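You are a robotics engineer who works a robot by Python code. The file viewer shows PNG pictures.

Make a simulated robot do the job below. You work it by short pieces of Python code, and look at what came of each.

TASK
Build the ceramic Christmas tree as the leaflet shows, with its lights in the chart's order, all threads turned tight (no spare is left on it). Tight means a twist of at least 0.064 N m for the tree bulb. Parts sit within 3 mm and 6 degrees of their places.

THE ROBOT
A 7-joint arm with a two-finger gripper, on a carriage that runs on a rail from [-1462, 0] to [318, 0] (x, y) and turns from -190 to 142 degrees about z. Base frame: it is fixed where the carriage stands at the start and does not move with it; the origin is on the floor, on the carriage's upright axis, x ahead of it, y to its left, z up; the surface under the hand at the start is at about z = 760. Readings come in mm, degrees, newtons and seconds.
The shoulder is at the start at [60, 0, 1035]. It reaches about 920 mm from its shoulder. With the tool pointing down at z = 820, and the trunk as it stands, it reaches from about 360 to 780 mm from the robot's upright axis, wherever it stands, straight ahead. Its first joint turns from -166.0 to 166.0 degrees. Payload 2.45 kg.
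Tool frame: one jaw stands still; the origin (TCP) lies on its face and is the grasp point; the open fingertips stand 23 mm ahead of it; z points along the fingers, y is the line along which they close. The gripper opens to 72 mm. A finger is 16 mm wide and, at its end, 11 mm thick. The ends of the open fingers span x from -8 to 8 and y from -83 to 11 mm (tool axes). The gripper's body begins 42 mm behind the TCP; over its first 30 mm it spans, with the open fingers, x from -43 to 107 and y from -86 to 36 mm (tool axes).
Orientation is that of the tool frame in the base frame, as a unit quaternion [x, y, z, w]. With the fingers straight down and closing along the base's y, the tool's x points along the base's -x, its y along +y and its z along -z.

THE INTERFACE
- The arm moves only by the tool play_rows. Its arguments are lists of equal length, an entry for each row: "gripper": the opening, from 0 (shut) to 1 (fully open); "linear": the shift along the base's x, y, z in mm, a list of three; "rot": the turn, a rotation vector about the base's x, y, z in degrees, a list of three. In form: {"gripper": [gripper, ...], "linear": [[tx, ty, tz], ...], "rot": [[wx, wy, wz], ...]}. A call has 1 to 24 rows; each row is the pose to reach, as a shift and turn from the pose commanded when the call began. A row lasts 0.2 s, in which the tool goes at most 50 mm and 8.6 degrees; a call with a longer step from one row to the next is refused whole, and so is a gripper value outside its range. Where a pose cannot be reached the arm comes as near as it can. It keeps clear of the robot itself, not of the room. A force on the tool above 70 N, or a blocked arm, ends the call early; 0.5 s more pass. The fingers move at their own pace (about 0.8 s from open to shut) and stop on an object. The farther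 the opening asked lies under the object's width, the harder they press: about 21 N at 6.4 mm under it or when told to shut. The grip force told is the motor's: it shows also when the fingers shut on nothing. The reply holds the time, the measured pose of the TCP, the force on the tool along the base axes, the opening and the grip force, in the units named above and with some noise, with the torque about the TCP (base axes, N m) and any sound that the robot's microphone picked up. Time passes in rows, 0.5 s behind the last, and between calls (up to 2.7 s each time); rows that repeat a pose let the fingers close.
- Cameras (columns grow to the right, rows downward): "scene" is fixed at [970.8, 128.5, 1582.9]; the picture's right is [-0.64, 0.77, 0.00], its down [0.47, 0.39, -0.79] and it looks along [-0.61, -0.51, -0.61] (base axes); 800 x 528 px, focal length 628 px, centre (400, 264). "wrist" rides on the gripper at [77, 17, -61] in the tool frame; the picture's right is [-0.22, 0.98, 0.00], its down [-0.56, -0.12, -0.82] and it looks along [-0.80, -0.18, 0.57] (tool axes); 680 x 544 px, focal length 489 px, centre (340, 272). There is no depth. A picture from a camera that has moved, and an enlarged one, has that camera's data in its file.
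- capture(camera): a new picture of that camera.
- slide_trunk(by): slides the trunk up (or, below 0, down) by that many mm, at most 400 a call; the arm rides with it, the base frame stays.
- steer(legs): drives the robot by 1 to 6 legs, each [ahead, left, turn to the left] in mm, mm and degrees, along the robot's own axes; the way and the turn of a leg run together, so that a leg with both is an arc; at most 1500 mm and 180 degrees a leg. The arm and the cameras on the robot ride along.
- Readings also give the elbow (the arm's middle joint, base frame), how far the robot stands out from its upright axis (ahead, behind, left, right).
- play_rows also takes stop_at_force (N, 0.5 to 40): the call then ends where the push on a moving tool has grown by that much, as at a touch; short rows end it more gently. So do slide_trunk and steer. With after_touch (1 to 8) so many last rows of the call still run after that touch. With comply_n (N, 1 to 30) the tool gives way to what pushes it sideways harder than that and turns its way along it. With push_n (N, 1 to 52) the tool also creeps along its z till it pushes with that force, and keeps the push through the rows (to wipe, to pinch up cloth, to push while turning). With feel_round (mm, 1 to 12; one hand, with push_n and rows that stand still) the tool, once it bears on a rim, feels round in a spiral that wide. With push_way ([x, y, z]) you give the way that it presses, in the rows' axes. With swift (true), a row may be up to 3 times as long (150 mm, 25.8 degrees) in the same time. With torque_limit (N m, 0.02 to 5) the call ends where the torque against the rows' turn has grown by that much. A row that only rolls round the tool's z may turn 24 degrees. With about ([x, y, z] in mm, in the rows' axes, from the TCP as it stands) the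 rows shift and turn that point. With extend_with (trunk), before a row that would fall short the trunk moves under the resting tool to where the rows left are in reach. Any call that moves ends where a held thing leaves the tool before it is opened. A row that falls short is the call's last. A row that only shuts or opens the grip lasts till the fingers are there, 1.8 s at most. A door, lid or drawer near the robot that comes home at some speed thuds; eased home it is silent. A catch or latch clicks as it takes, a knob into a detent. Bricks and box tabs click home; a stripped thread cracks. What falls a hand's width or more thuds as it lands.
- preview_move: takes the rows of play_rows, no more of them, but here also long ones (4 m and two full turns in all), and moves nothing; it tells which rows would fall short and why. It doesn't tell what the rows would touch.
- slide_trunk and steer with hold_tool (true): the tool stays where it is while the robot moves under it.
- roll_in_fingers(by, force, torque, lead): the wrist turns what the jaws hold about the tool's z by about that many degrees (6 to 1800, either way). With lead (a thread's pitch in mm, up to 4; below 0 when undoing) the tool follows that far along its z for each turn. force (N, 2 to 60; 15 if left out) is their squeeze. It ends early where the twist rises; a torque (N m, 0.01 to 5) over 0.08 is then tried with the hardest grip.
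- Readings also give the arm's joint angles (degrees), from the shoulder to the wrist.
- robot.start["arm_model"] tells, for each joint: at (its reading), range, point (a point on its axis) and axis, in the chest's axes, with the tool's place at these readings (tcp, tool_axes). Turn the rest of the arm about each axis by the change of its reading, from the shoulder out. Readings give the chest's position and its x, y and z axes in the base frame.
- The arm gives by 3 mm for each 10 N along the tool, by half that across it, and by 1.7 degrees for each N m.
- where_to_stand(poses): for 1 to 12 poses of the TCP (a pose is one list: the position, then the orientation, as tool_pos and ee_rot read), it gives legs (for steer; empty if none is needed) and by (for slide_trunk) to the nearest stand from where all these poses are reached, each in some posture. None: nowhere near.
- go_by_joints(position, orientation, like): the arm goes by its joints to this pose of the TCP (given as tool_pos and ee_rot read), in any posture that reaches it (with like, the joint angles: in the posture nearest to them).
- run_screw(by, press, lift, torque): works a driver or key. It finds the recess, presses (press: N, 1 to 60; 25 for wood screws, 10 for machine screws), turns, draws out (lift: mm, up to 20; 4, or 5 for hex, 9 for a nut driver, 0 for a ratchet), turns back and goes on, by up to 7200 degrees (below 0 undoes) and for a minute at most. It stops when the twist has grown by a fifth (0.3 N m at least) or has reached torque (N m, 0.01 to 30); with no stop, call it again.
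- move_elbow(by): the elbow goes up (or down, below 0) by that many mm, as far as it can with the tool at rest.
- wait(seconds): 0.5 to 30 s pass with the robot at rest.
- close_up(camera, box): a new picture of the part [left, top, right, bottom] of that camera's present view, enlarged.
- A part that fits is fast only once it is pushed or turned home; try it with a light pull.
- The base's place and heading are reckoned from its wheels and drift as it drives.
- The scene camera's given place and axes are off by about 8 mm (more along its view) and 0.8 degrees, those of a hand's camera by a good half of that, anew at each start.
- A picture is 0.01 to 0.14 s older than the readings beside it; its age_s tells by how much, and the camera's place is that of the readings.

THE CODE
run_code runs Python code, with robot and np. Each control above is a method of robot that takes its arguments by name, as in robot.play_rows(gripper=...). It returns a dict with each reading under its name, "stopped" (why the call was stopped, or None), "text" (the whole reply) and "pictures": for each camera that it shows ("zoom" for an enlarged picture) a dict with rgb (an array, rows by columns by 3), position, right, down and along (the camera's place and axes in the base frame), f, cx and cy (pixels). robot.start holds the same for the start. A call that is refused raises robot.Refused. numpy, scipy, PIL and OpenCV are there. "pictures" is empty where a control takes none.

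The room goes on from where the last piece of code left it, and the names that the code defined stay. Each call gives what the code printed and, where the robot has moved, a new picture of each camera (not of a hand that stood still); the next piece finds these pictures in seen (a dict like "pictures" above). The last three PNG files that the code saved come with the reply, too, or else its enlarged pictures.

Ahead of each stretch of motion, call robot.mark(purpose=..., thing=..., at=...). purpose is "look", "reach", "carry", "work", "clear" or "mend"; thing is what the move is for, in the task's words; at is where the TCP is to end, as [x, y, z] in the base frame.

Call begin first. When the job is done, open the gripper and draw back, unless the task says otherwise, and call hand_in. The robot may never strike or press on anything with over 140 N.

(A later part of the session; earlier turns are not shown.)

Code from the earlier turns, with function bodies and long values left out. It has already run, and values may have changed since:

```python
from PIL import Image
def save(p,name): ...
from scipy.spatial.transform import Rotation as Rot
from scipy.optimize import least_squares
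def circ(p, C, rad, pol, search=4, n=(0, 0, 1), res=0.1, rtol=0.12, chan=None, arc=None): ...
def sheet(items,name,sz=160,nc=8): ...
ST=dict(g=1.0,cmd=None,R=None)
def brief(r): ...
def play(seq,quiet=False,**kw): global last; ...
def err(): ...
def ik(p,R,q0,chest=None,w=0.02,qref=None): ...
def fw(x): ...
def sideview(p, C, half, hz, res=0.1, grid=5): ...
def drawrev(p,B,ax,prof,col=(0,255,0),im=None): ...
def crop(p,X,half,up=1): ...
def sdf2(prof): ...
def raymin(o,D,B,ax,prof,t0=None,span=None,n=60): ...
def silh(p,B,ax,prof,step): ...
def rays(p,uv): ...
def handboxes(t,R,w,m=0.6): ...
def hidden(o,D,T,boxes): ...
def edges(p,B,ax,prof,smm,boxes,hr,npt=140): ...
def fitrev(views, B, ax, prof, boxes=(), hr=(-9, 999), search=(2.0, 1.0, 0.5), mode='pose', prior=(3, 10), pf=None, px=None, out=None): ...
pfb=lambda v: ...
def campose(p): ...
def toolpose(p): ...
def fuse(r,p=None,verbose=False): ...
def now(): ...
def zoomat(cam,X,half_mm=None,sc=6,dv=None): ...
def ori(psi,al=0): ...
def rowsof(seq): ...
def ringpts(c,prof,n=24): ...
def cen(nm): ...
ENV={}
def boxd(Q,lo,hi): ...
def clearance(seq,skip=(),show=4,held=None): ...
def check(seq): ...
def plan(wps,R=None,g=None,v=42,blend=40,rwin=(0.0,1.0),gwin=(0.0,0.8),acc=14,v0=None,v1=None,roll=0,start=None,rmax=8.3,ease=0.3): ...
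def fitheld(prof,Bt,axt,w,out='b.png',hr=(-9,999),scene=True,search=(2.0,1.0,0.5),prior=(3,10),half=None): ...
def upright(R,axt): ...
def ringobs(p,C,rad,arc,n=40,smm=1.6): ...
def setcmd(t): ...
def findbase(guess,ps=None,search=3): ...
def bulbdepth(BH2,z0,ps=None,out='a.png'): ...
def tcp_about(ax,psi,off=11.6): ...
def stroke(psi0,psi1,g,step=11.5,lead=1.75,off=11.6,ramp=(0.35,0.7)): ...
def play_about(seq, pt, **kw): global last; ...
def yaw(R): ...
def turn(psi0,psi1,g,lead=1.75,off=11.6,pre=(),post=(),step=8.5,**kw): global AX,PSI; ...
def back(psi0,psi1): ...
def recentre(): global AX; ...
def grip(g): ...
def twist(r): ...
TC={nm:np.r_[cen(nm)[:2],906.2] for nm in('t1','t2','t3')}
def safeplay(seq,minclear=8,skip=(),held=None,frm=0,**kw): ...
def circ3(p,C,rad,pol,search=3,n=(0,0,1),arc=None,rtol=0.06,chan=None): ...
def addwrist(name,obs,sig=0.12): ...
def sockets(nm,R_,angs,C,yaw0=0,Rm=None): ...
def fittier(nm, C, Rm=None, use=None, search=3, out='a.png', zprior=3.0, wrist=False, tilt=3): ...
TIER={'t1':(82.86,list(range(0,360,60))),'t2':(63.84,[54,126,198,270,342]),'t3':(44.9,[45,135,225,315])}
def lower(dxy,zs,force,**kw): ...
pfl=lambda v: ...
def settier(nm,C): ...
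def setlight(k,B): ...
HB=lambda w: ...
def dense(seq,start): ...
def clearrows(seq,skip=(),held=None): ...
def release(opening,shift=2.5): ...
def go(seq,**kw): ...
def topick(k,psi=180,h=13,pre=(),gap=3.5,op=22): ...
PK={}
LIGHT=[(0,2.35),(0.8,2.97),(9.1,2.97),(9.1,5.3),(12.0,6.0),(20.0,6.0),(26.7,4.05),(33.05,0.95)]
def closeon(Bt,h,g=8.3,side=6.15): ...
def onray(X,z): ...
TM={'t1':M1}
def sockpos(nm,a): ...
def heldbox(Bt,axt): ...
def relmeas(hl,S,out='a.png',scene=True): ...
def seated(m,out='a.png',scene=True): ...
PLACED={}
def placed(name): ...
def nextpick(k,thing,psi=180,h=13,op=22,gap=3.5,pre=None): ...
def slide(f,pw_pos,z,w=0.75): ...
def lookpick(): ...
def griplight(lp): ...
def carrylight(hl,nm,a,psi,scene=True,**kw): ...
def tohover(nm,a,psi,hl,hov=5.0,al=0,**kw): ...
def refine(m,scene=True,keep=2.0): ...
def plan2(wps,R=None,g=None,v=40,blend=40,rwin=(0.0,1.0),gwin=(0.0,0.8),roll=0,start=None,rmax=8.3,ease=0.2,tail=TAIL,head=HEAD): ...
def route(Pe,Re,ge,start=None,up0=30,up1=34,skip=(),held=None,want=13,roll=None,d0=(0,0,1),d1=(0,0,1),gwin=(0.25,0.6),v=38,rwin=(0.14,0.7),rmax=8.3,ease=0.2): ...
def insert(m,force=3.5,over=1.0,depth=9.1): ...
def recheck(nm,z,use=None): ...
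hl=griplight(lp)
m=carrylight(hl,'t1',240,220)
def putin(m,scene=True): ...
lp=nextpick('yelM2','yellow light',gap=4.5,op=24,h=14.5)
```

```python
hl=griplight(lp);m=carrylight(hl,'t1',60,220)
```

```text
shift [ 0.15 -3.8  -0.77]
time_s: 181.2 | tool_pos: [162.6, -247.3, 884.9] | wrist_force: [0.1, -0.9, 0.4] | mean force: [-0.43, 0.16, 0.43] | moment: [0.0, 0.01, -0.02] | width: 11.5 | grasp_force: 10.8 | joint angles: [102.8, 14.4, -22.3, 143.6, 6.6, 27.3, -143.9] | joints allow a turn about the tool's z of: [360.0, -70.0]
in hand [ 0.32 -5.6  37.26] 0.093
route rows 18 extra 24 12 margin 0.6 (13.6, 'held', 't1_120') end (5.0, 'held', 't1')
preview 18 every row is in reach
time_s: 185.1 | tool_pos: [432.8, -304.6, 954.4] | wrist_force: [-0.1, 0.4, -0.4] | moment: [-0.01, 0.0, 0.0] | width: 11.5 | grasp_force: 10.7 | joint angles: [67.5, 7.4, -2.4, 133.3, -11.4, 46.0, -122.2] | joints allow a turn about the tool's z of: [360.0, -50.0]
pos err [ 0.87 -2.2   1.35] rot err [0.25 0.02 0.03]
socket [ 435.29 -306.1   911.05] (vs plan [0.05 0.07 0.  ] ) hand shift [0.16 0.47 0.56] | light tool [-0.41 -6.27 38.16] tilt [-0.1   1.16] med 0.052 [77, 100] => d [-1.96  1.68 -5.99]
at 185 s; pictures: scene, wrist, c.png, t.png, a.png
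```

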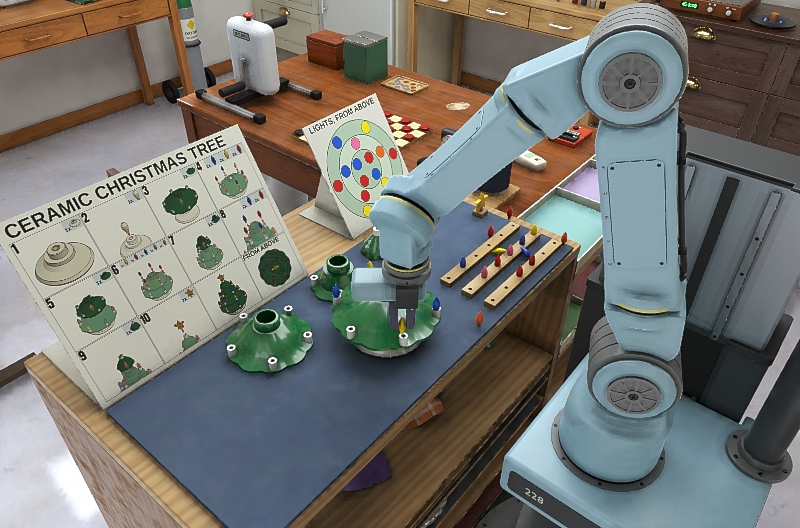

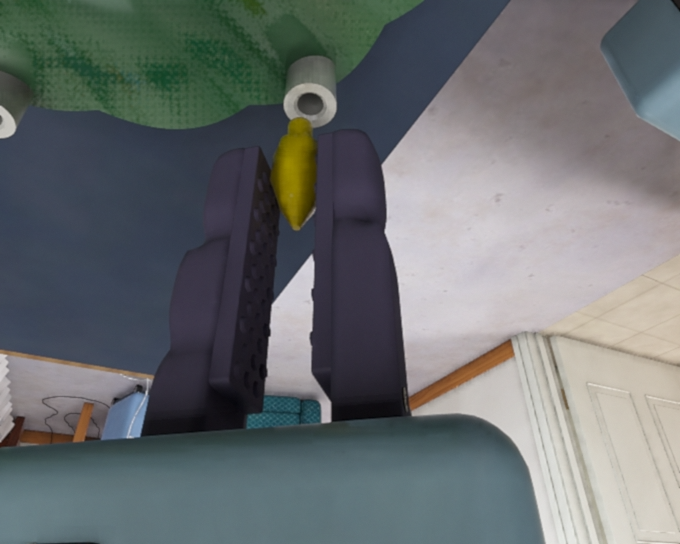

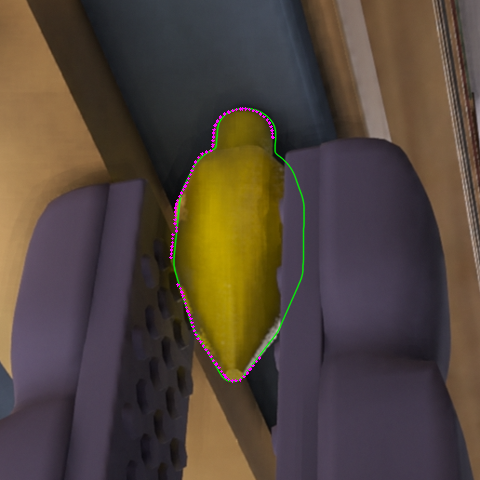

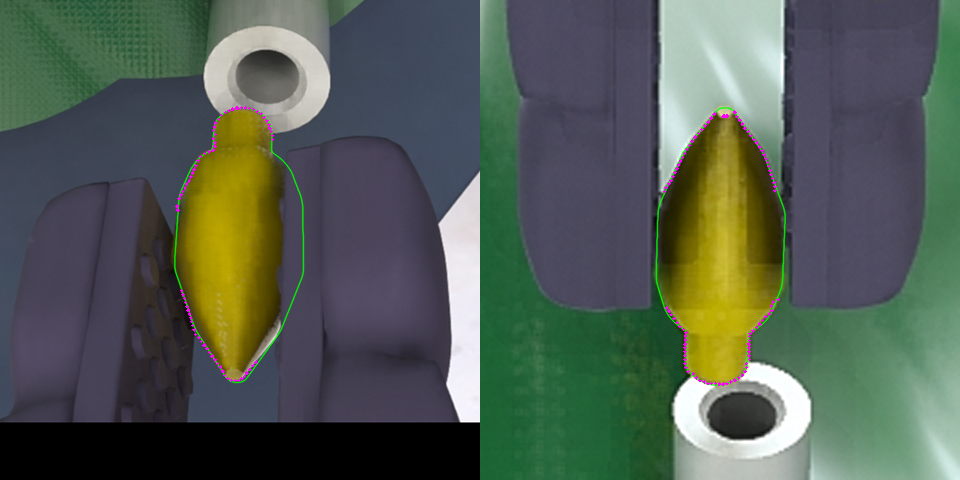

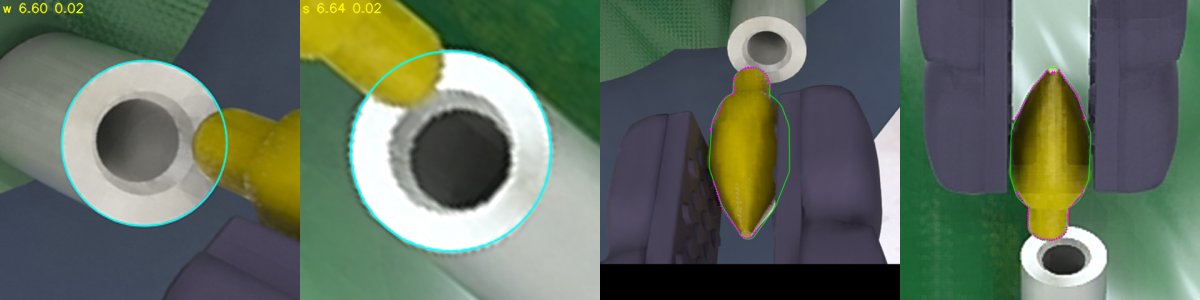

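```python
def refine(m,scene=True,keep=2.8,short=0.8):
    d=m['d'].copy();n=np.linalg.norm(d[:2]);d[:2]*=max(n-short,0.4*n)/n;d[2]=min(d[2]+keep,-0.6);c0=ST['cmd'].copy()
    robot.mark(purpose='work',thing=PK['thing'],at=(ST['cmd']+m['d']+[0,0,-9]).tolist())
    play([(c0+d*s,ST['R'],ST['g']) for s in(0.4,0.8,1)],quiet=True)
    m2=relmeas(m,m['S'],scene=scene);print('asked',d,'got',m['d']-m2['d']);return m2
m=refine(m)
```

```text
socket [ 435.3  -306.09  911.05] (vs plan [0.01 0.01 0.  ] ) hand shift [-0.25  0.03  0.33] | light tool [-0.31 -6.21 38.14] tilt [-0.15  0.81] med 0.044 [79, 98] => d [-0.7  -0.03 -2.99]
asked [-1.35  1.16 -3.19] got [-1.25  1.71 -3.  ]
at 186 s; pictures: scene, wrist, t.png, a.png
```

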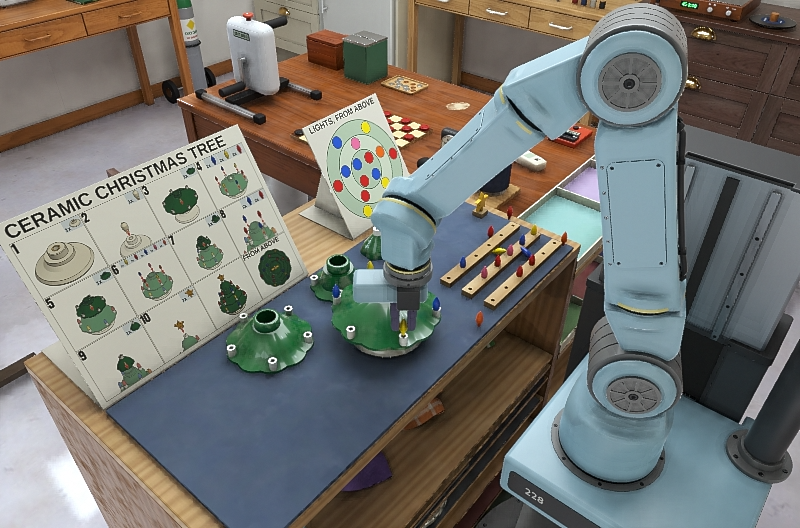

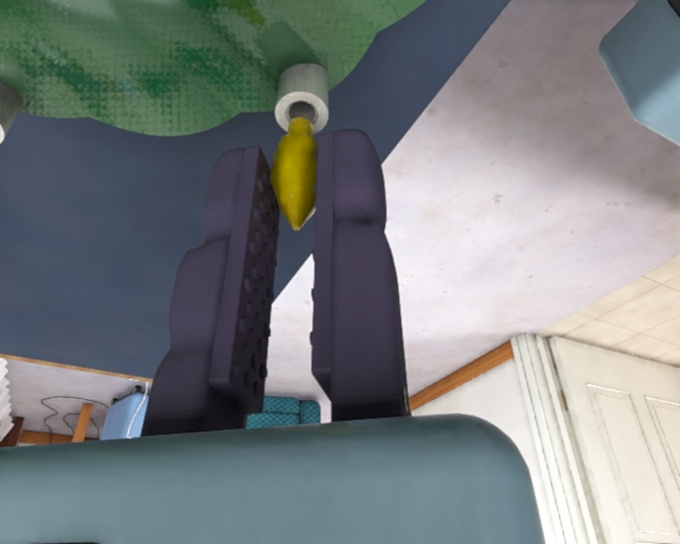

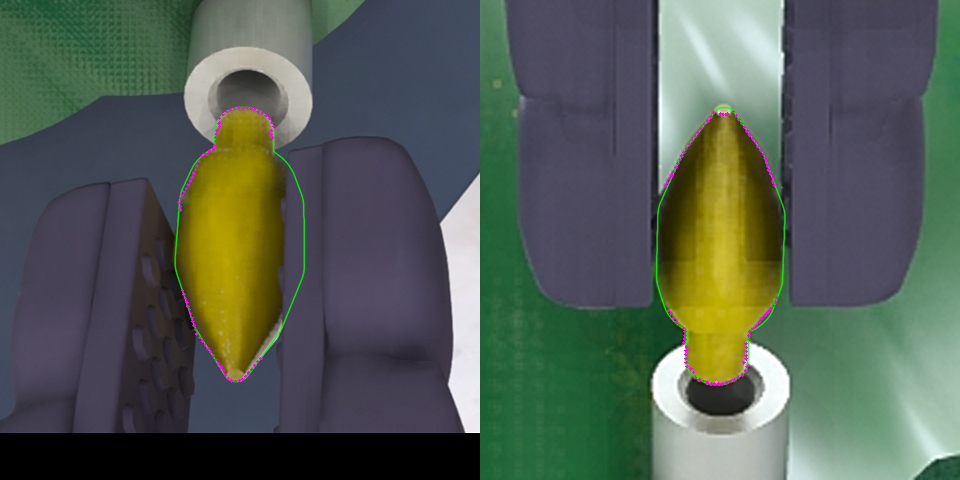

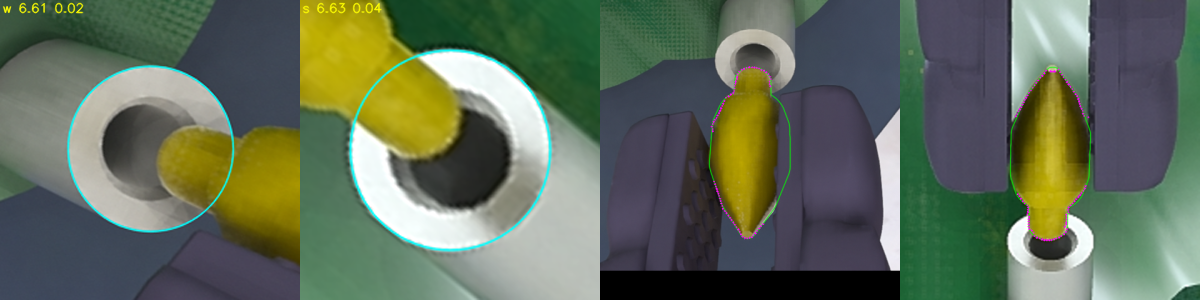

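```python
def fetch(k,thing,nm,a,psi,ppsi=180,h=13,scene=True,**kw):
    lp=nextpick(k,thing,gap=4.5,op=24,h=h,psi=ppsi)
    hl=griplight(lp);m=carrylight(hl,nm,a,psi,scene=scene,**kw)
    if np.linalg.norm(m['d'][:2])>1.0 and m['okw'] and m['med']<0.15 and np.linalg.norm(m['d'][:2])<4.5: m=refine(m,scene=scene)
    return m
putin(m);m=fetch('red34','red light','t1',0,220)
```

```text
time_s: 188.8 | tool_pos: [429.8, -301.0, 939.7] | wrist_force: [0.1, -0.7, 2.4] | moment: [-0.04, 0.0, 0.0] | width: 11.5 | grasp_force: 11.0 | joint angles: [67.6, 8.9, -2.6, 135.2, -10.1, 42.0, -121.5] | joints allow a turn about the tool's z of: [360.0, -60.0] | stopped in row 11: the force on the tool changed by as much as was asked; the commanded pose now lies on the row's line, as far along as the tool got
!! stopped stopped in row 11: the force on the tool changed by as much as was asked; the commanded pose now lies on the row's line, as far along as the tool got
went down 11.7
sank 13.0 of 12.1
light vs seat [ 0.99  1.66 -1.3 ] tilt [-3.41 -0.57] tool [-2.26 -6.76 38.23]
route rows 19 extra 12 36 margin 0.1 (13.1, 'moving', 't1_120') end (3.9, 'fixed', 'racks')
preview 21 every row is in reach
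time_s: 193.4 | tool_pos: [133.9, -264.4, 888.2] | wrist_force: [-0.9, -0.4, 0.1] | moment: [-0.02, 0.03, 0.02] | width: 23.8 | grasp_force: 0.1 | joint angles: [101.5, 17.8, -27.3, 138.3, 9.4, 31.5, -151.4] | joints allow a turn about the tool's z of: [360.0, -70.0]
pos err [0.14 0.31 0.97] rot err [ 0.34 -0.03  0.2 ]
seen vs map [-0.68 -0.15 -0.19] tool [  0.88 -11.08  37.09] med 0.088 [125]
shift [-0.88 -4.93 -1.09]
time_s: 194.7 | tool_pos: [132.4, -269.1, 887.1] | wrist_force: [0.1, 0.1, 0.1] | mean force: [-0.44, 0.06, 0.31] | moment: [-0.02, -0.03, -0.03] | width: 11.5 | grasp_force: 10.3 | joint angles: [101.6, 18.5, -27.0, 137.4, 9.7, 31.8, -151.5] | joints allow a turn about the tool's z of: [360.0, -70.0]
in hand [-1.21 -6.24 35.99] 0.034
route rows 21 extra 12 36 margin 1.0 (14.0, 'held', 't1') end (5.0, 'held', 't1')
preview 21 every row is in reach
time_s: 199.2 | tool_pos: [470.3, -374.8, 950.9] | wrist_force: [-0.1, -0.1, 0.1] | moment: [-0.02, -0.03, -0.04] | width: 11.5 | grasp_force: 10.9 | joint angles: [63.6, 17.0, -5.7, 119.8, -10.9, 50.9, -124.1] | joints allow a turn about the tool's z of: [360.0, -90.0]
pos err [-0.84  0.25 -1.1 ] rot err [0.36 0.08 0.05]
socket [ 475.9  -377.3   911.05] (vs plan [0.12 1.13 0.  ] ) hand shift [0.02 0.18 0.68] | light tool [-1.12 -5.79 35.85] tilt [ 0.74 -0.58] med 0.074 [69, 94] => d [ 1.34  0.19 -4.69]
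socket [ 475.9  -377.31  911.05] (vs plan [-0.01 -0.01  0.  ] ) hand shift [-0.13  0.36  0.33] | light tool [-1.53 -5.82 35.87] tilt [ 0.59 -0.42] med 0.072 [70, 94] => d [ 1.09  0.05 -3.59]
asked [ 0.55  0.08 -1.89] got [ 0.24  0.14 -1.11]
at 200 s; pictures: scene, wrist, c.png, t.png, a.png
```

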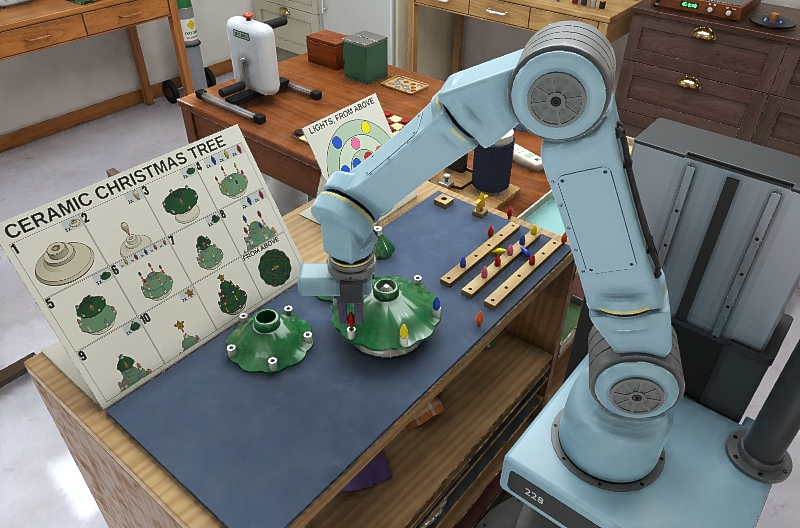

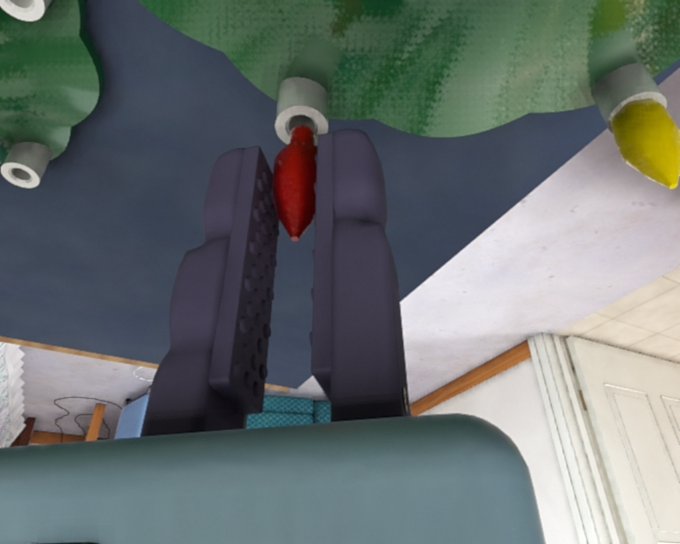

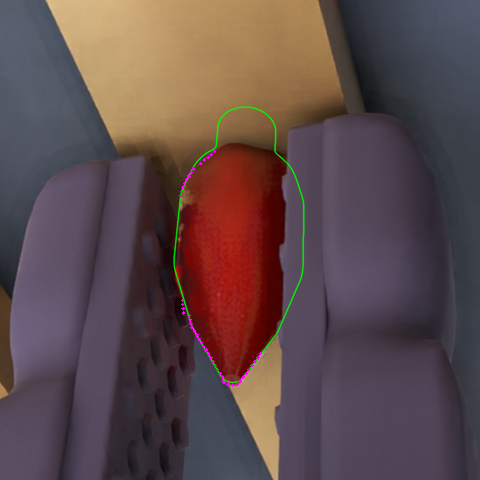

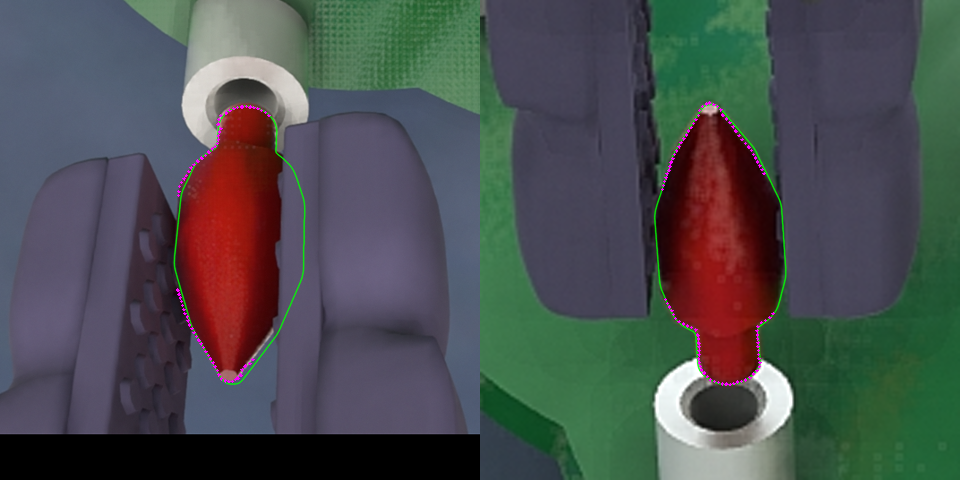

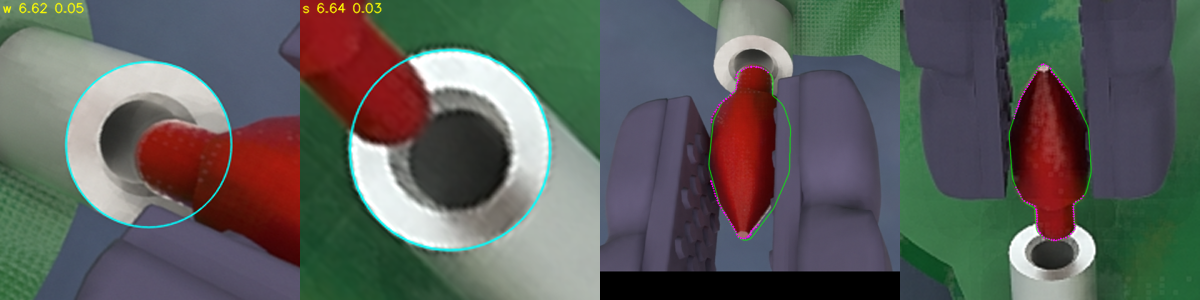

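```python
def putin(m,scene=True):
    d=m['d'].copy();n=np.linalg.norm(d[:2]);assert n<2.0 and m['okw'] and m['med']<0.15 and 1.5<-d[2]<9
    mm=dict(m);d[:2]*=0.8*max(0,n-0.15)/n;mm['d']=d;z0=now()[0][2]
    robot.mark(purpose='work',thing=PK['thing'],at=(ST['cmd']+d+[0,0,-9]).tolist())
    r=insert(mm);dz=z0-now()[0][2];print('sank',round(dz,1),'of',round(9.1-d[2],1))
    f=seated(m,scene=scene,out='s.png');e=f['B'][2]-(m['S'][2]-9.1)
    assert abs(dz-(9.1-d[2]))<2.5 and e<1.3,'not seated'
    placed(PK['thing']);return f
def fetch(k,thing,nm,a,psi,ppsi=180,h=13,scene=True,**kw):
    lp=nextpick(k,thing,gap=4.5,op=24,h=h,psi=ppsi)
    hl=griplight(lp);m=carrylight(hl,nm,a,psi,scene=scene,**kw)
    if 1.5<np.linalg.norm(m['d'][:2])<4.5 and m['okw'] and m['med']<0.15: m=refine(m,scene=scene,short=0.5)
    return m
putin(m);TM['t1']=Rot.from_rotvec([0,0,np.radians(0.1)]).as_matrix()
m=fetch('red24','red light','t1',180,220)
```

```text
time_s: 202.8 | tool_pos: [471.9, -374.3, 937.0] | wrist_force: [-0.8, 0.5, 0.8] | moment: [-0.01, -0.01, 0.0] | width: 11.5 | grasp_force: 11.0 | joint angles: [63.5, 18.5, -5.5, 120.5, -9.9, 48.2, -123.4] | joints allow a turn about the tool's z of: [360.0, -90.0] | stopped in row 11: the force on the tool changed by as much as was asked; the commanded pose now lies on the row's line, as far along as the tool got
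!! stopped stopped in row 11: the force on the tool changed by as much as was asked; the commanded pose now lies on the row's line, as far along as the tool got
went down 12.9
sank 13.3 of 12.7
light vs seat [ 1.48 -0.11 -1.15] tilt [-1.98 -3.54] tool [-2.25 -5.8  36.06]
route rows 21 extra 24 60 margin 3.0 (3.8, 'fixed', 'racks') end (3.8, 'fixed', 'racks')
preview 23 every row is in reach
time_s: 207.9 | tool_pos: [133.9, -313.1, 887.4] | wrist_force: [-0.2, -0.4, -0.3] | moment: [-0.02, -0.01, 0.03] | width: 23.5 | grasp_force: 0.0 | joint angles: [100.0, 21.6, -25.0, 131.1, 8.9, 35.5, -148.5] | joints allow a turn about the tool's z of: [360.0, -70.0]
pos err [0.51 0.03 0.14] rot err [ 0.12 -0.19  0.53]
seen vs map [ 0.54 -0.   -0.35] tool [  0.19 -10.51  36.47] med 0.091 [126]
shift [-0.19 -4.36 -0.47]
time_s: 209.3 | tool_pos: [133.5, -317.0, 887.6] | wrist_force: [1.4, 0.2, 0.2] | mean force: [-0.16, 0.35, 0.06] | moment: [0.03, 0.02, -0.02] | width: 11.4 | grasp_force: 10.9 | joint angles: [99.8, 22.0, -24.9, 130.4, 8.9, 35.9, -148.2] | joints allow a turn about the tool's z of: [360.0, -70.0]
in hand [ 0.39 -5.89 36.29] 0.057
route rows 15 extra 0 0 margin 4.2 (17.2, 'held', 'pink25') end (5.0, 'held', 't1')
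preview 15 every row is in reach
time_s: 212.5 | tool_pos: [305.5, -374.2, 951.9] | wrist_force: [0.1, -0.6, 0.3] | moment: [-0.01, -0.01, -0.01] | width: 11.4 | grasp_force: 9.9 | joint angles: [79.0, 13.7, -15.1, 125.2, -7.9, 48.6, -149.9] | joints allow a turn about the tool's z of: [360.0, -30.0]
pos err [-0.64 -0.33 -0.15] rot err [0.07 0.3  0.11]
socket [ 310.25 -375.48  911.05] (vs plan [0.18 2.08 0.  ] ) hand shift [0.19 0.19 0.74] | light tool [ 0.25 -5.91 36.18] tilt [0.88 0.03] med 0.07 [75, 96] => d [ 0.7   2.09 -5.67]
socket [ 310.27 -375.48  911.05] (vs plan [ 0.02 -0.    0.  ] ) hand shift [0.02 0.35 0.38] | light tool [ 0.63 -5.77 36.28] tilt [1.84 0.22] med 0.072 [75, 95] => d [ 0.31  1.36 -3.22]
asked [ 0.54  1.62 -2.87] got [ 0.39  0.74 -2.45]
at 213 s; pictures: scene, wrist, c.png, t.png, a.png
```

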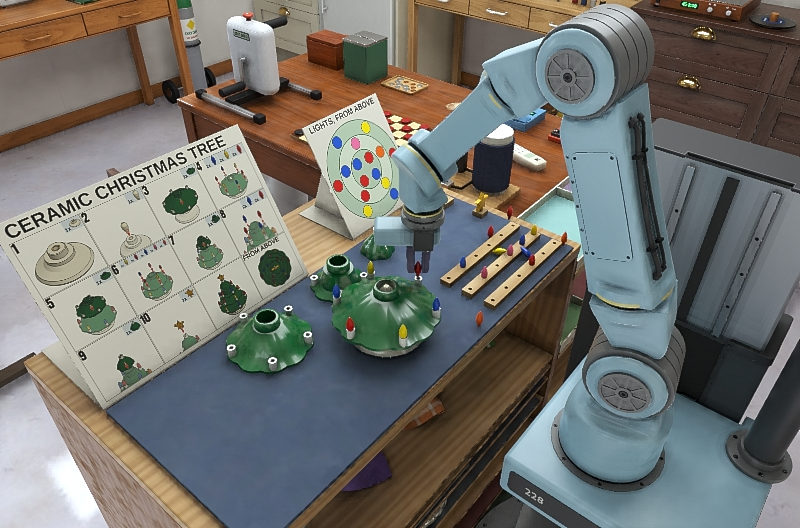

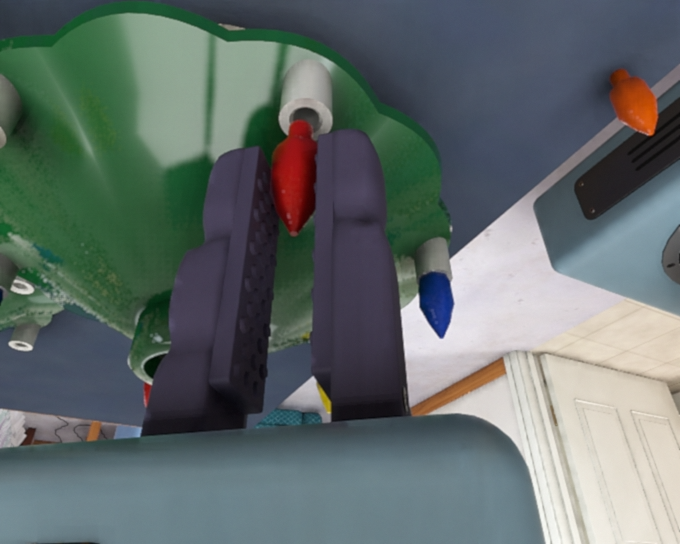

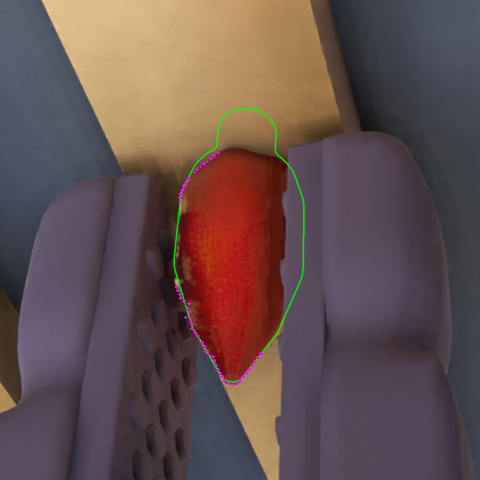

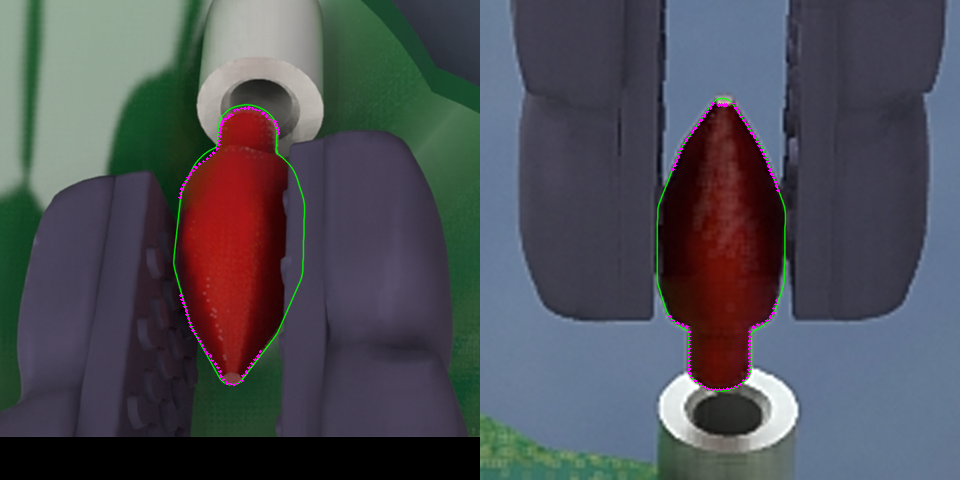

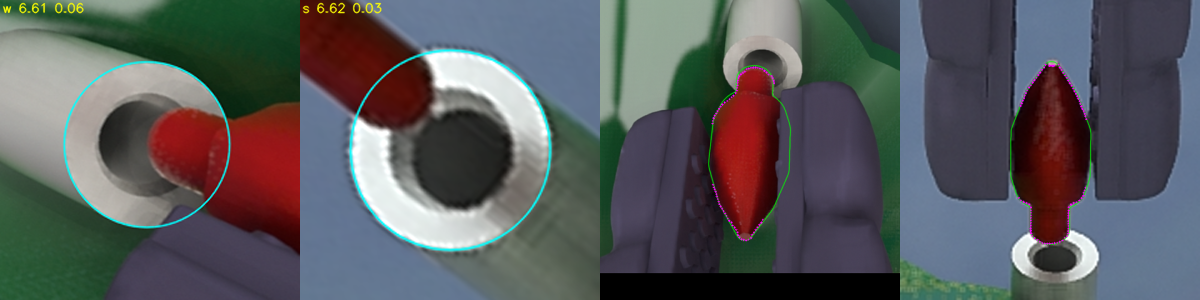

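```python
putin(m)
def totier(nm,thing,psi=180,pre=None):
    pre=release(21,2.8) if pre is None else pre
    Rg=ori(psi);Tg=TC[nm]-Rg.apply([0,-20.9-4.5,10.5])
    seq=pre+route(Tg,Rg,53/72,start=pre[-1],up0=26,up1=34,gwin=(0.3,0.6))
    robot.mark(purpose='reach',thing=thing,at=Tg.tolist());go(seq)
    pw=zoomat('wrist',TC[nm],30);d=circ3(pw,TC[nm],15.93,1);t,R,p=now();Ct=R.inv().apply((d['X3']+d['X'])/2-t);print(d['X']-TC[nm],d['r'],d['rms'],'collar in tool',Ct);return Ct
Ct=totier('t2','middle tier')
```

```text
time_s: 216.3 | tool_pos: [307.0, -369.8, 938.2] | wrist_force: [-0.8, 0.4, 0.4] | moment: [-0.01, 0.02, 0.0] | width: 11.4 | grasp_force: 11.0 | joint angles: [79.1, 14.9, -14.8, 126.8, -6.3, 45.2, -149.4] | joints allow a turn about the tool's z of: [360.0, -30.0] | stopped in row 11: the force on the tool changed by as much as was asked; the commanded pose now lies on the row's line, as far along as the tool got
!! stopped stopped in row 11: the force on the tool changed by as much as was asked; the commanded pose now lies on the row's line, as far along as the tool got
went down 11.3
sank 12.1 of 12.3
light vs seat [-1.93 -0.48 -0.37] tilt [5.92 2.72] tool [ 2.95 -5.39 36.52]
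route rows 18 extra 24 24 margin 0.9 (13.9, 'fixed', 't1') end (3.5, 'fixed', 't2')
preview 20 every row is in reach
time_s: 220.8 | tool_pos: [538.7, -478.7, 917.1] | wrist_force: [0.2, 0.8, 0.3] | moment: [-0.03, 0.01, 0.01] | width: 53.1 | grasp_force: 0.1 | joint angles: [55.2, 34.6, -15.3, 97.0, -4.3, 58.6, -91.1] | joints allow a turn about the tool's z of: [360.0, -120.0]
pos err [-0.15  0.63  0.19] rot err [ 0.29 -0.04  0.42]
[-0.31 -0.11  0.  ] 15.929223031560982 0.024094077390625364 collar in tool [  0.35 -26.19  10.56]
at 221 s; pictures: scene, wrist, s.png
```

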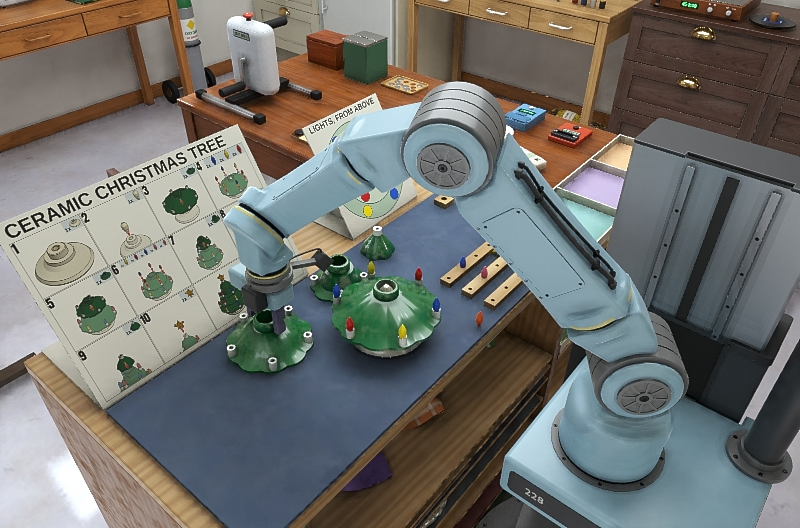

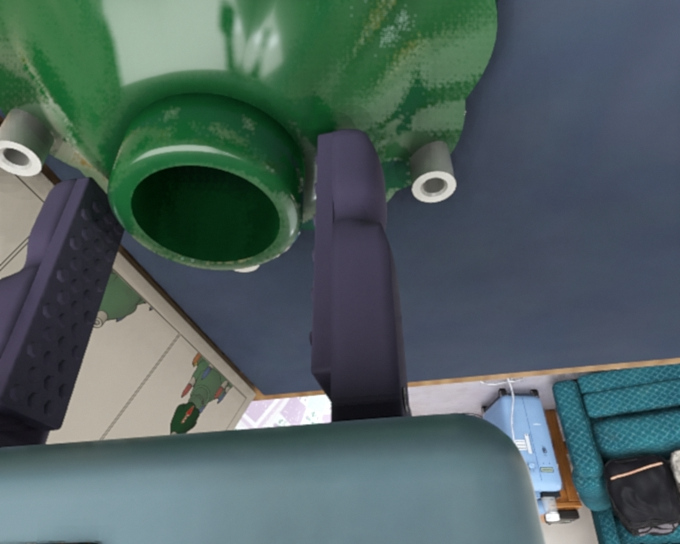

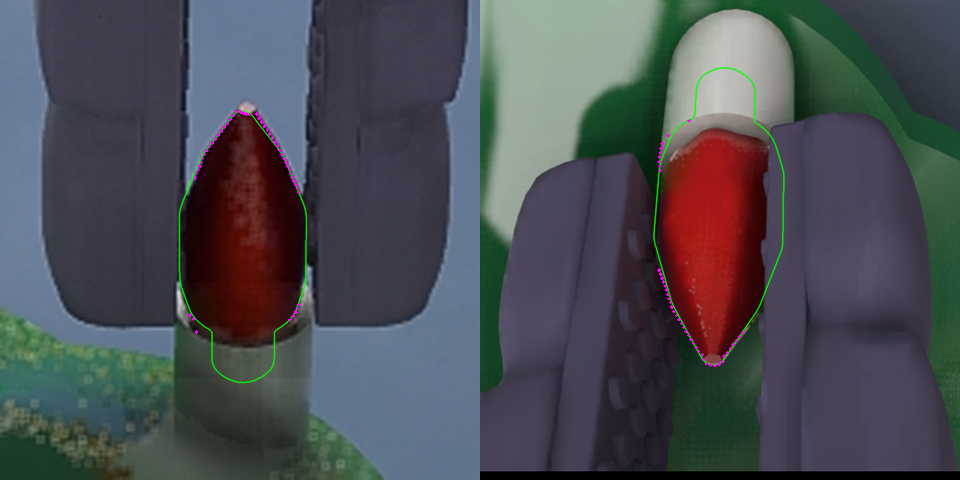

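```python
def checklights(nm,out='a.png',skip=()):
    R_,angs=TIER[nm];ims=[];P_=[];A_=[]
    for a in angs:
        if (nm,a) not in PLACED or a in skip:continue
        S=sockpos(nm,a);ps=zoomat('scene',S+[0,0,8])
        f=fitrev([ps],S-[0,0,9.1],[0,0,1],LIGHT,hr=(9.5,99),mode='xy',search=(2.5,1.0,0.5),out='t.png');P_.append(f['B'][:2]);A_.append(a);ims.append((f"{a} {f['med']:.2f}",np.array(Image.open('t.png'))))
    P_=np.array(P_);A_=np.radians(A_)
    ft=least_squares(lambda x:(x[:2]+R_*np.stack([np.cos(A_+x[2]),np.sin(A_+x[2])],1)-P_).ravel(),[*TC[nm][:2],0],loss='soft_l1',f_scale=0.3)
    sheet(ims,out,220);print(nm,'centre',ft.x[:2],'yaw',round(np.degrees(ft.x[2]),2),'res',ft.fun.reshape(-1,2).round(1).tolist());return ft.x
x=checklights('t1');TM['t1']=Rot.from_rotvec([0,0,x[2]]).as_matrix()
ps=zoomat('scene',TC['t1']-[0,0,30],95);save(ps,'b.png')
d=circ(zoomat('scene',TC['t1']),TC['t1'],15.93,1,2,arc=(-50,130));print(d['X'],d['r'],d['rms'])
```

```text
t1 centre [ 393.75 -376.92] yaw -1.86 res [[-0.3, -0.6], [0.2, -0.1], [-0.1, 0.2], [-0.6, -0.2], [0.5, 0.6], [0.2, 0.1]]
[ 393.28 -376.94  946.  ] 15.909588930615644 0.03190150037714932
at 221 s; pictures: t.png, a.png, b.png
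```

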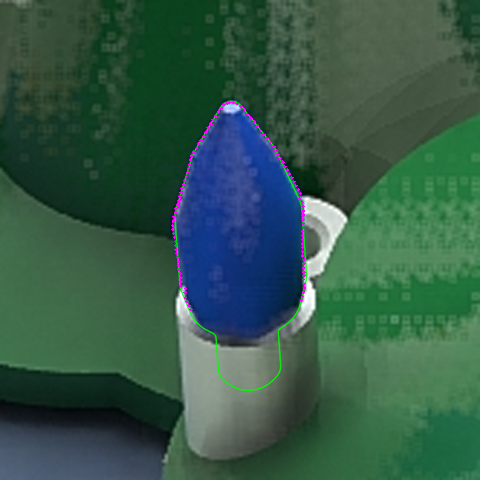

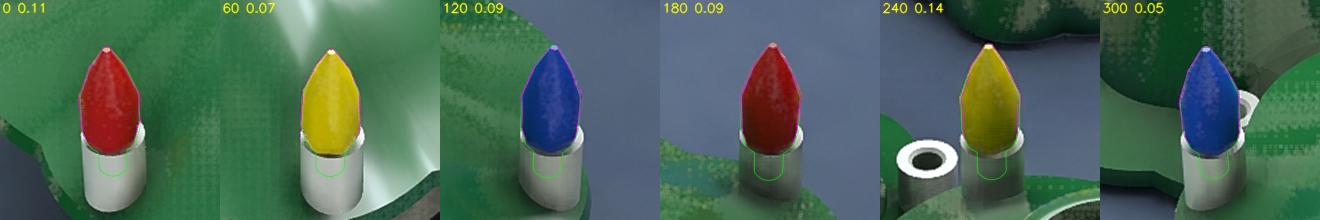

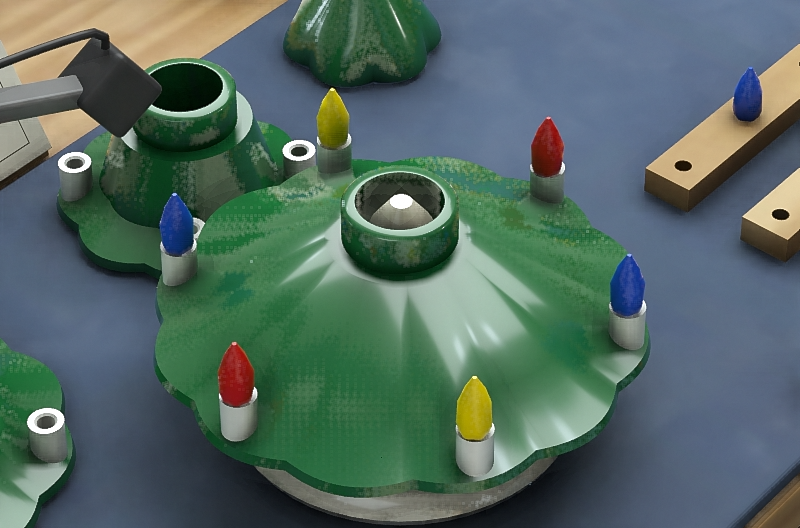

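```python
TC['t1']=np.array([393.3,-376.95,946.0]);settier('t1',TC['t1']);YAW=np.degrees(x[2])
for a in TIER['t1'][1]: setlight(f't1_{a}',sockpos('t1',a)-[0,0,9.1])
def griptier(Ct,thing):
    R0=ST['R'];d=R0.apply([Ct[0],Ct[1]+20.8,Ct[2]-9.5]);c0=ST['cmd'].copy();robot.mark(purpose='reach',thing=thing,at=(c0+d).tolist())
    r=play([(c0+0.7*d,R0,49/72),(c0+d,R0,45/72),(c0+d,R0,34/72),(c0+d,R0,34/72)]);assert 39.5<r['width']<43;return r
def carrytier(nm,C,yw,below,thing,clearz):
    # C, yw: the held tier's collar and yaw now; goes to 7 mm above the collar of the tier below
    c0=ST['cmd'].copy();dR=Rot.from_rotvec([0,0,np.radians(YAW-yw)]);Cn=TC[below]+[0,0,57.7+7];Te=Cn+dR.apply(c0-C);lift=clearz+57.7-C[2]
    seq=plan2([c0+[0,0,lift],np.r_[Te[:2],c0[2]+lift],Te],R=dR*ST['R'],blend=(45,10),v=34,rwin=(0.2,0.7))
    rim={'t2':72,'t3':53}[nm];worst=99
    for q in dense(seq,(c0,ST['R'],0)):
        cc=q[0]+(C-c0);zb=cc[2]-57.7
        for k in ENV:
            if k in(nm,'chart','leaflet'):continue
            E=ENV[k];dd=np.hypot(np.maximum(np.hypot(*(E-cc)[:,:2].T)-rim,0),np.maximum(zb-E[:,2],0)).min()
            if dd<worst:worst=dd;wk=k
    print('tier clearance',round(worst,1),wk,'rows',len(seq));assert worst>6
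    robot.mark(purpose='carry',thing=thing,at=(Te-[0,0,23]).tolist());assert clearance(seq,skip=(nm,))>10;go(seq)
    return fittier(nm,Cn,Rot.from_rotvec([0,0,np.radians(YAW)]).as_matrix(),zprior=1.0)
griptier(Ct,'middle tier')
c2,M2=fittier('t2',TC['t2'],zprior=0.2,out=None);c2=onray(c2,906.2);y2=np.degrees(Rot.from_matrix(M2).as_rotvec()[2])
c2,M2=carrytier('t2',c2,y2,'t1','middle tier',963);print(c2-TC['t1'])
```

```text
time_s: 222.0 | tool_pos: [538.7, -484.9, 916.5] | wrist_force: [-0.8, 0.2, 1.6] | mean force: [0.23, 0.02, 0.58] | moment: [0.26, 0.07, 0.03] | width: 40.7 | grasp_force: 20.7 | joint angles: [55.6, 35.2, -15.2, 95.9, -4.4, 59.1, -91.5] | joints allow a turn about the tool's z of: [360.0, -120.0]
t2 n 4 C [ 538.45 -504.39  906.49] rot [-0.08  0.05  0.1 ] sd [0.25 0.37 0.43 0.05 0.05 0.03] cost 3.7
tier clearance 7.0 t1 rows 17
clear [('t1_300', (26.8, 'cam', 0)), ('mat', (48.2, 'fixed', 0)), ('t1', (50.7, 'cam', 0))]
preview 17 every row is in reach
time_s: 225.7 | tool_pos: [394.4, -356.2, 1020.3] | wrist_force: [0.6, 0.6, -2.7] | moment: [0.04, -0.03, -0.01] | width: 40.7 | grasp_force: 20.7 | joint angles: [58.5, 6.7, -21.5, 120.4, -14.0, 62.7, -96.7] | joints allow a turn about the tool's z of: [360.0, -80.0]
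pos err [ 0.54  0.6  -0.17] rot err [0.14 0.18 0.33]
t2 n 4 C [ 394.12 -375.6  1011.36] rot [-0.09  0.25 -2.02] sd [0.24 0.21 0.26 0.04 0.05 0.03] cost 0.3
[ 0.82  1.35 65.36]
at 226 s; pictures: scene, wrist, a.png
```

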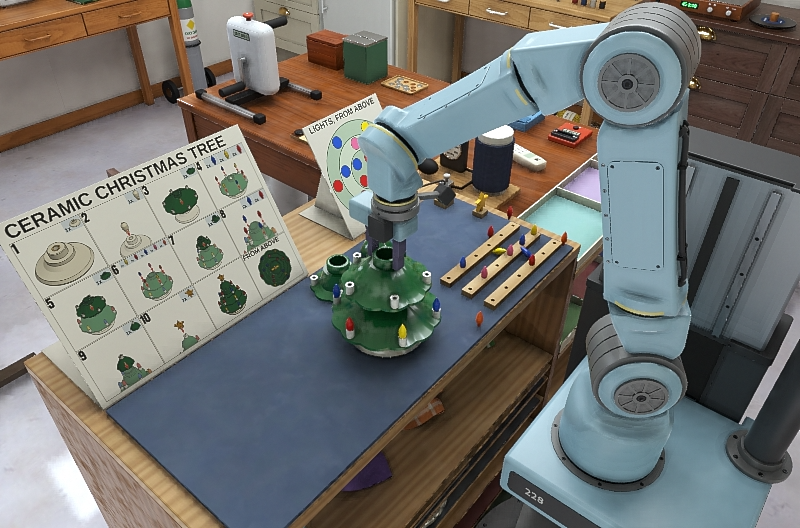

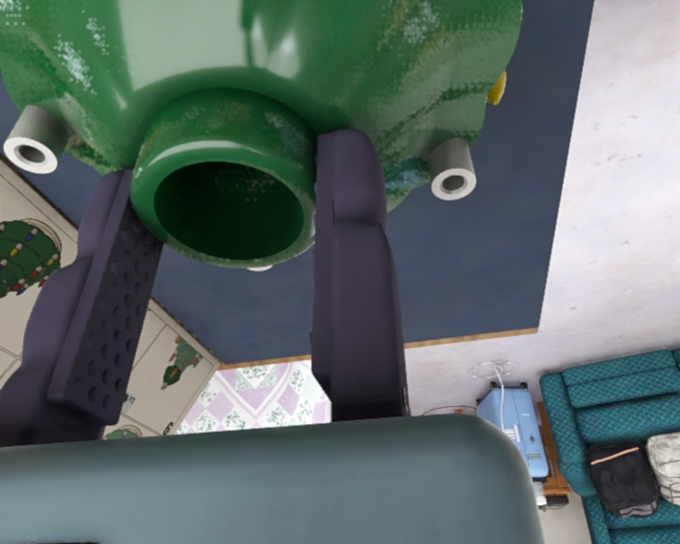

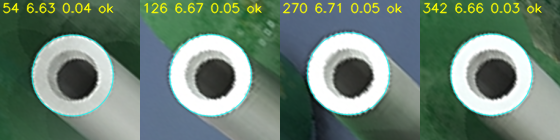

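```python
r=lower([-0.2,-0.8],[1.5,3.5,5.5,7.5,10,13,16,19,21,22.3,23.5,24.7,25.9,27],6)
c2,M2=fittier('t2',TC['t1']+[0,0,41.7],M2,zprior=3.0);print(c2-TC['t1'])
```

```text
time_s: 227.6 | tool_pos: [393.6, -358.3, 1010.8] | wrist_force: [-0.4, -1.1, -2.3] | moment: [0.09, 0.01, 0.01] | width: 40.7 | grasp_force: 20.8 | joint angles: [58.7, 7.7, -21.6, 121.0, -13.0, 61.0, -96.8] | joints allow a turn about the tool's z of: [360.0, -80.0] | stopped in row 7: the force on the tool changed by as much as was asked; the commanded pose now lies on the row's line, as far along as the tool got
!! stopped stopped in row 7: the force on the tool changed by as much as was asked; the commanded pose now lies on the row's line, as far along as the tool got
went down 9.2
Traceback (most recent call last):
  File "code82", line 2, in <module>
    c2,M2=fittier('t2',TC['t1']+[0,0,41.7],M2,zprior=3.0);print(c2-TC['t1'])
          ~~~~~~~^^^^^^^^^^^^^^^^^^^^^^^^^^^^^^^^^^^^^^^^
  File "code56", line 32, in fittier
    f=least_squares(res,np.zeros(6),loss='soft_l1');c,M=un(f.x);sd=np.sqrt(np.diag(np.linalg.inv(f.jac.T@f.jac)))
  File "code56", line 31, in res
    return np.r_[np.concatenate([(proj(p,S[a])-uv)*((S[a]-p['position'])@p['along'])/p['f']/(0.04 if p is views[0] else 0.4) for p,a,uv in obs]),x[:2]/10,x[2]/zprior,x[3:5]/tilt,x[5]/10]
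                 ~~~~~~~~~~~~~~^^^^^^^^^^^^^^^^^^^^^^^^^^^^^^^^^^^^^^^^^^^^^^^^^^^^^^^^^^^^^^^^^^^^^^^^^^^^^^^^^^^^^^^^^^^^^^^^^^^^^^^^^^^^^^^^^
ValueError: need at least one array to concatenate
at 228 s; pictures: scene, wrist, 521_zoom.png
```

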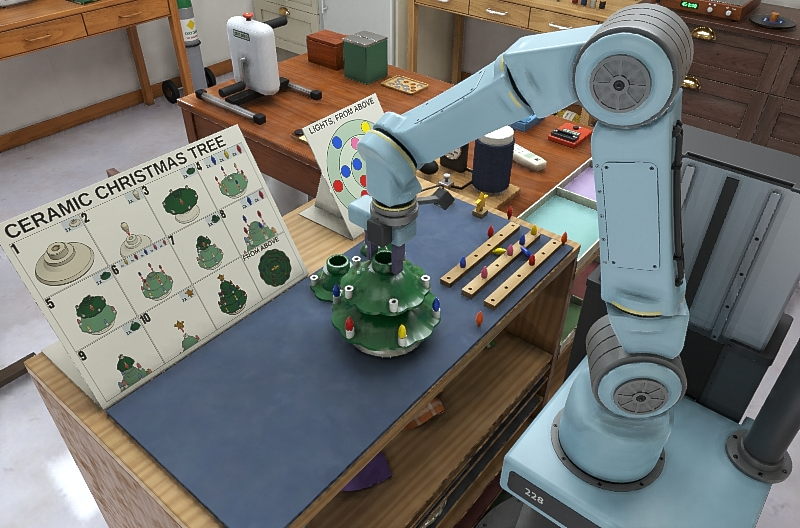

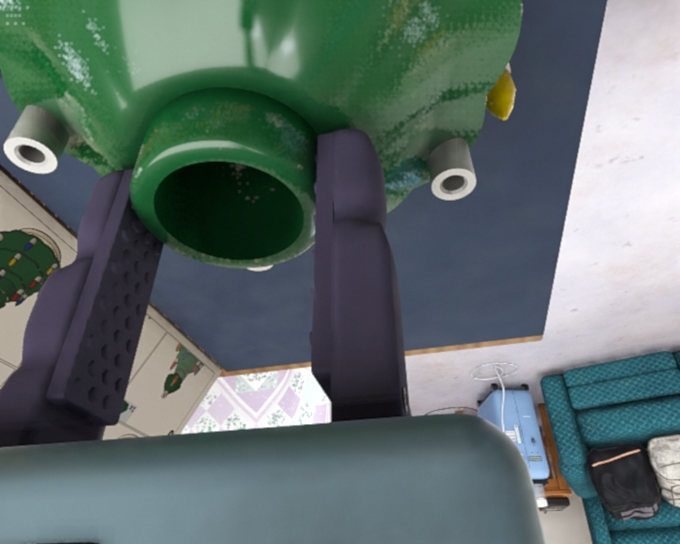

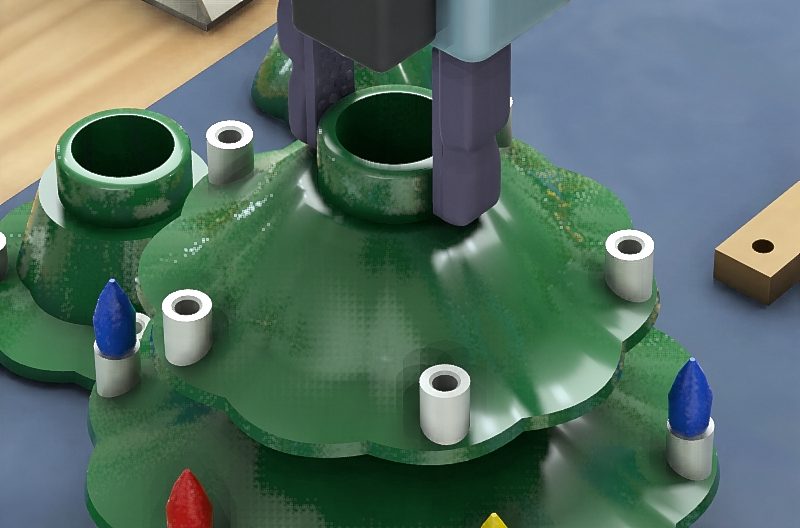

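```python
c2,M2=fittier('t2',TC['t1']+[0,0,56],M2,zprior=3.0);print(c2-TC['t1'],onray(c2,c2[2]-0.4)-TC['t1'])
x=checklights('t1',skip=(180,240),out='b.png')
```

```text
t2 n 4 C [ 393.84 -377.83 1002.46] rot [-0.09  0.24 -2.04] sd [0.24 0.21 0.26 0.04 0.05 0.03] cost 0.0
[ 0.54 -0.88 56.46] [ 0.14 -1.23 56.06]
t1 centre [ 393.39 -377.69] yaw -2.01 res [[-0.3, -0.1], [0.2, -0.1], [-0.1, 0.1], [0.2, 0.1]]
at 228 s; pictures: a.png, t.png, b.png
```

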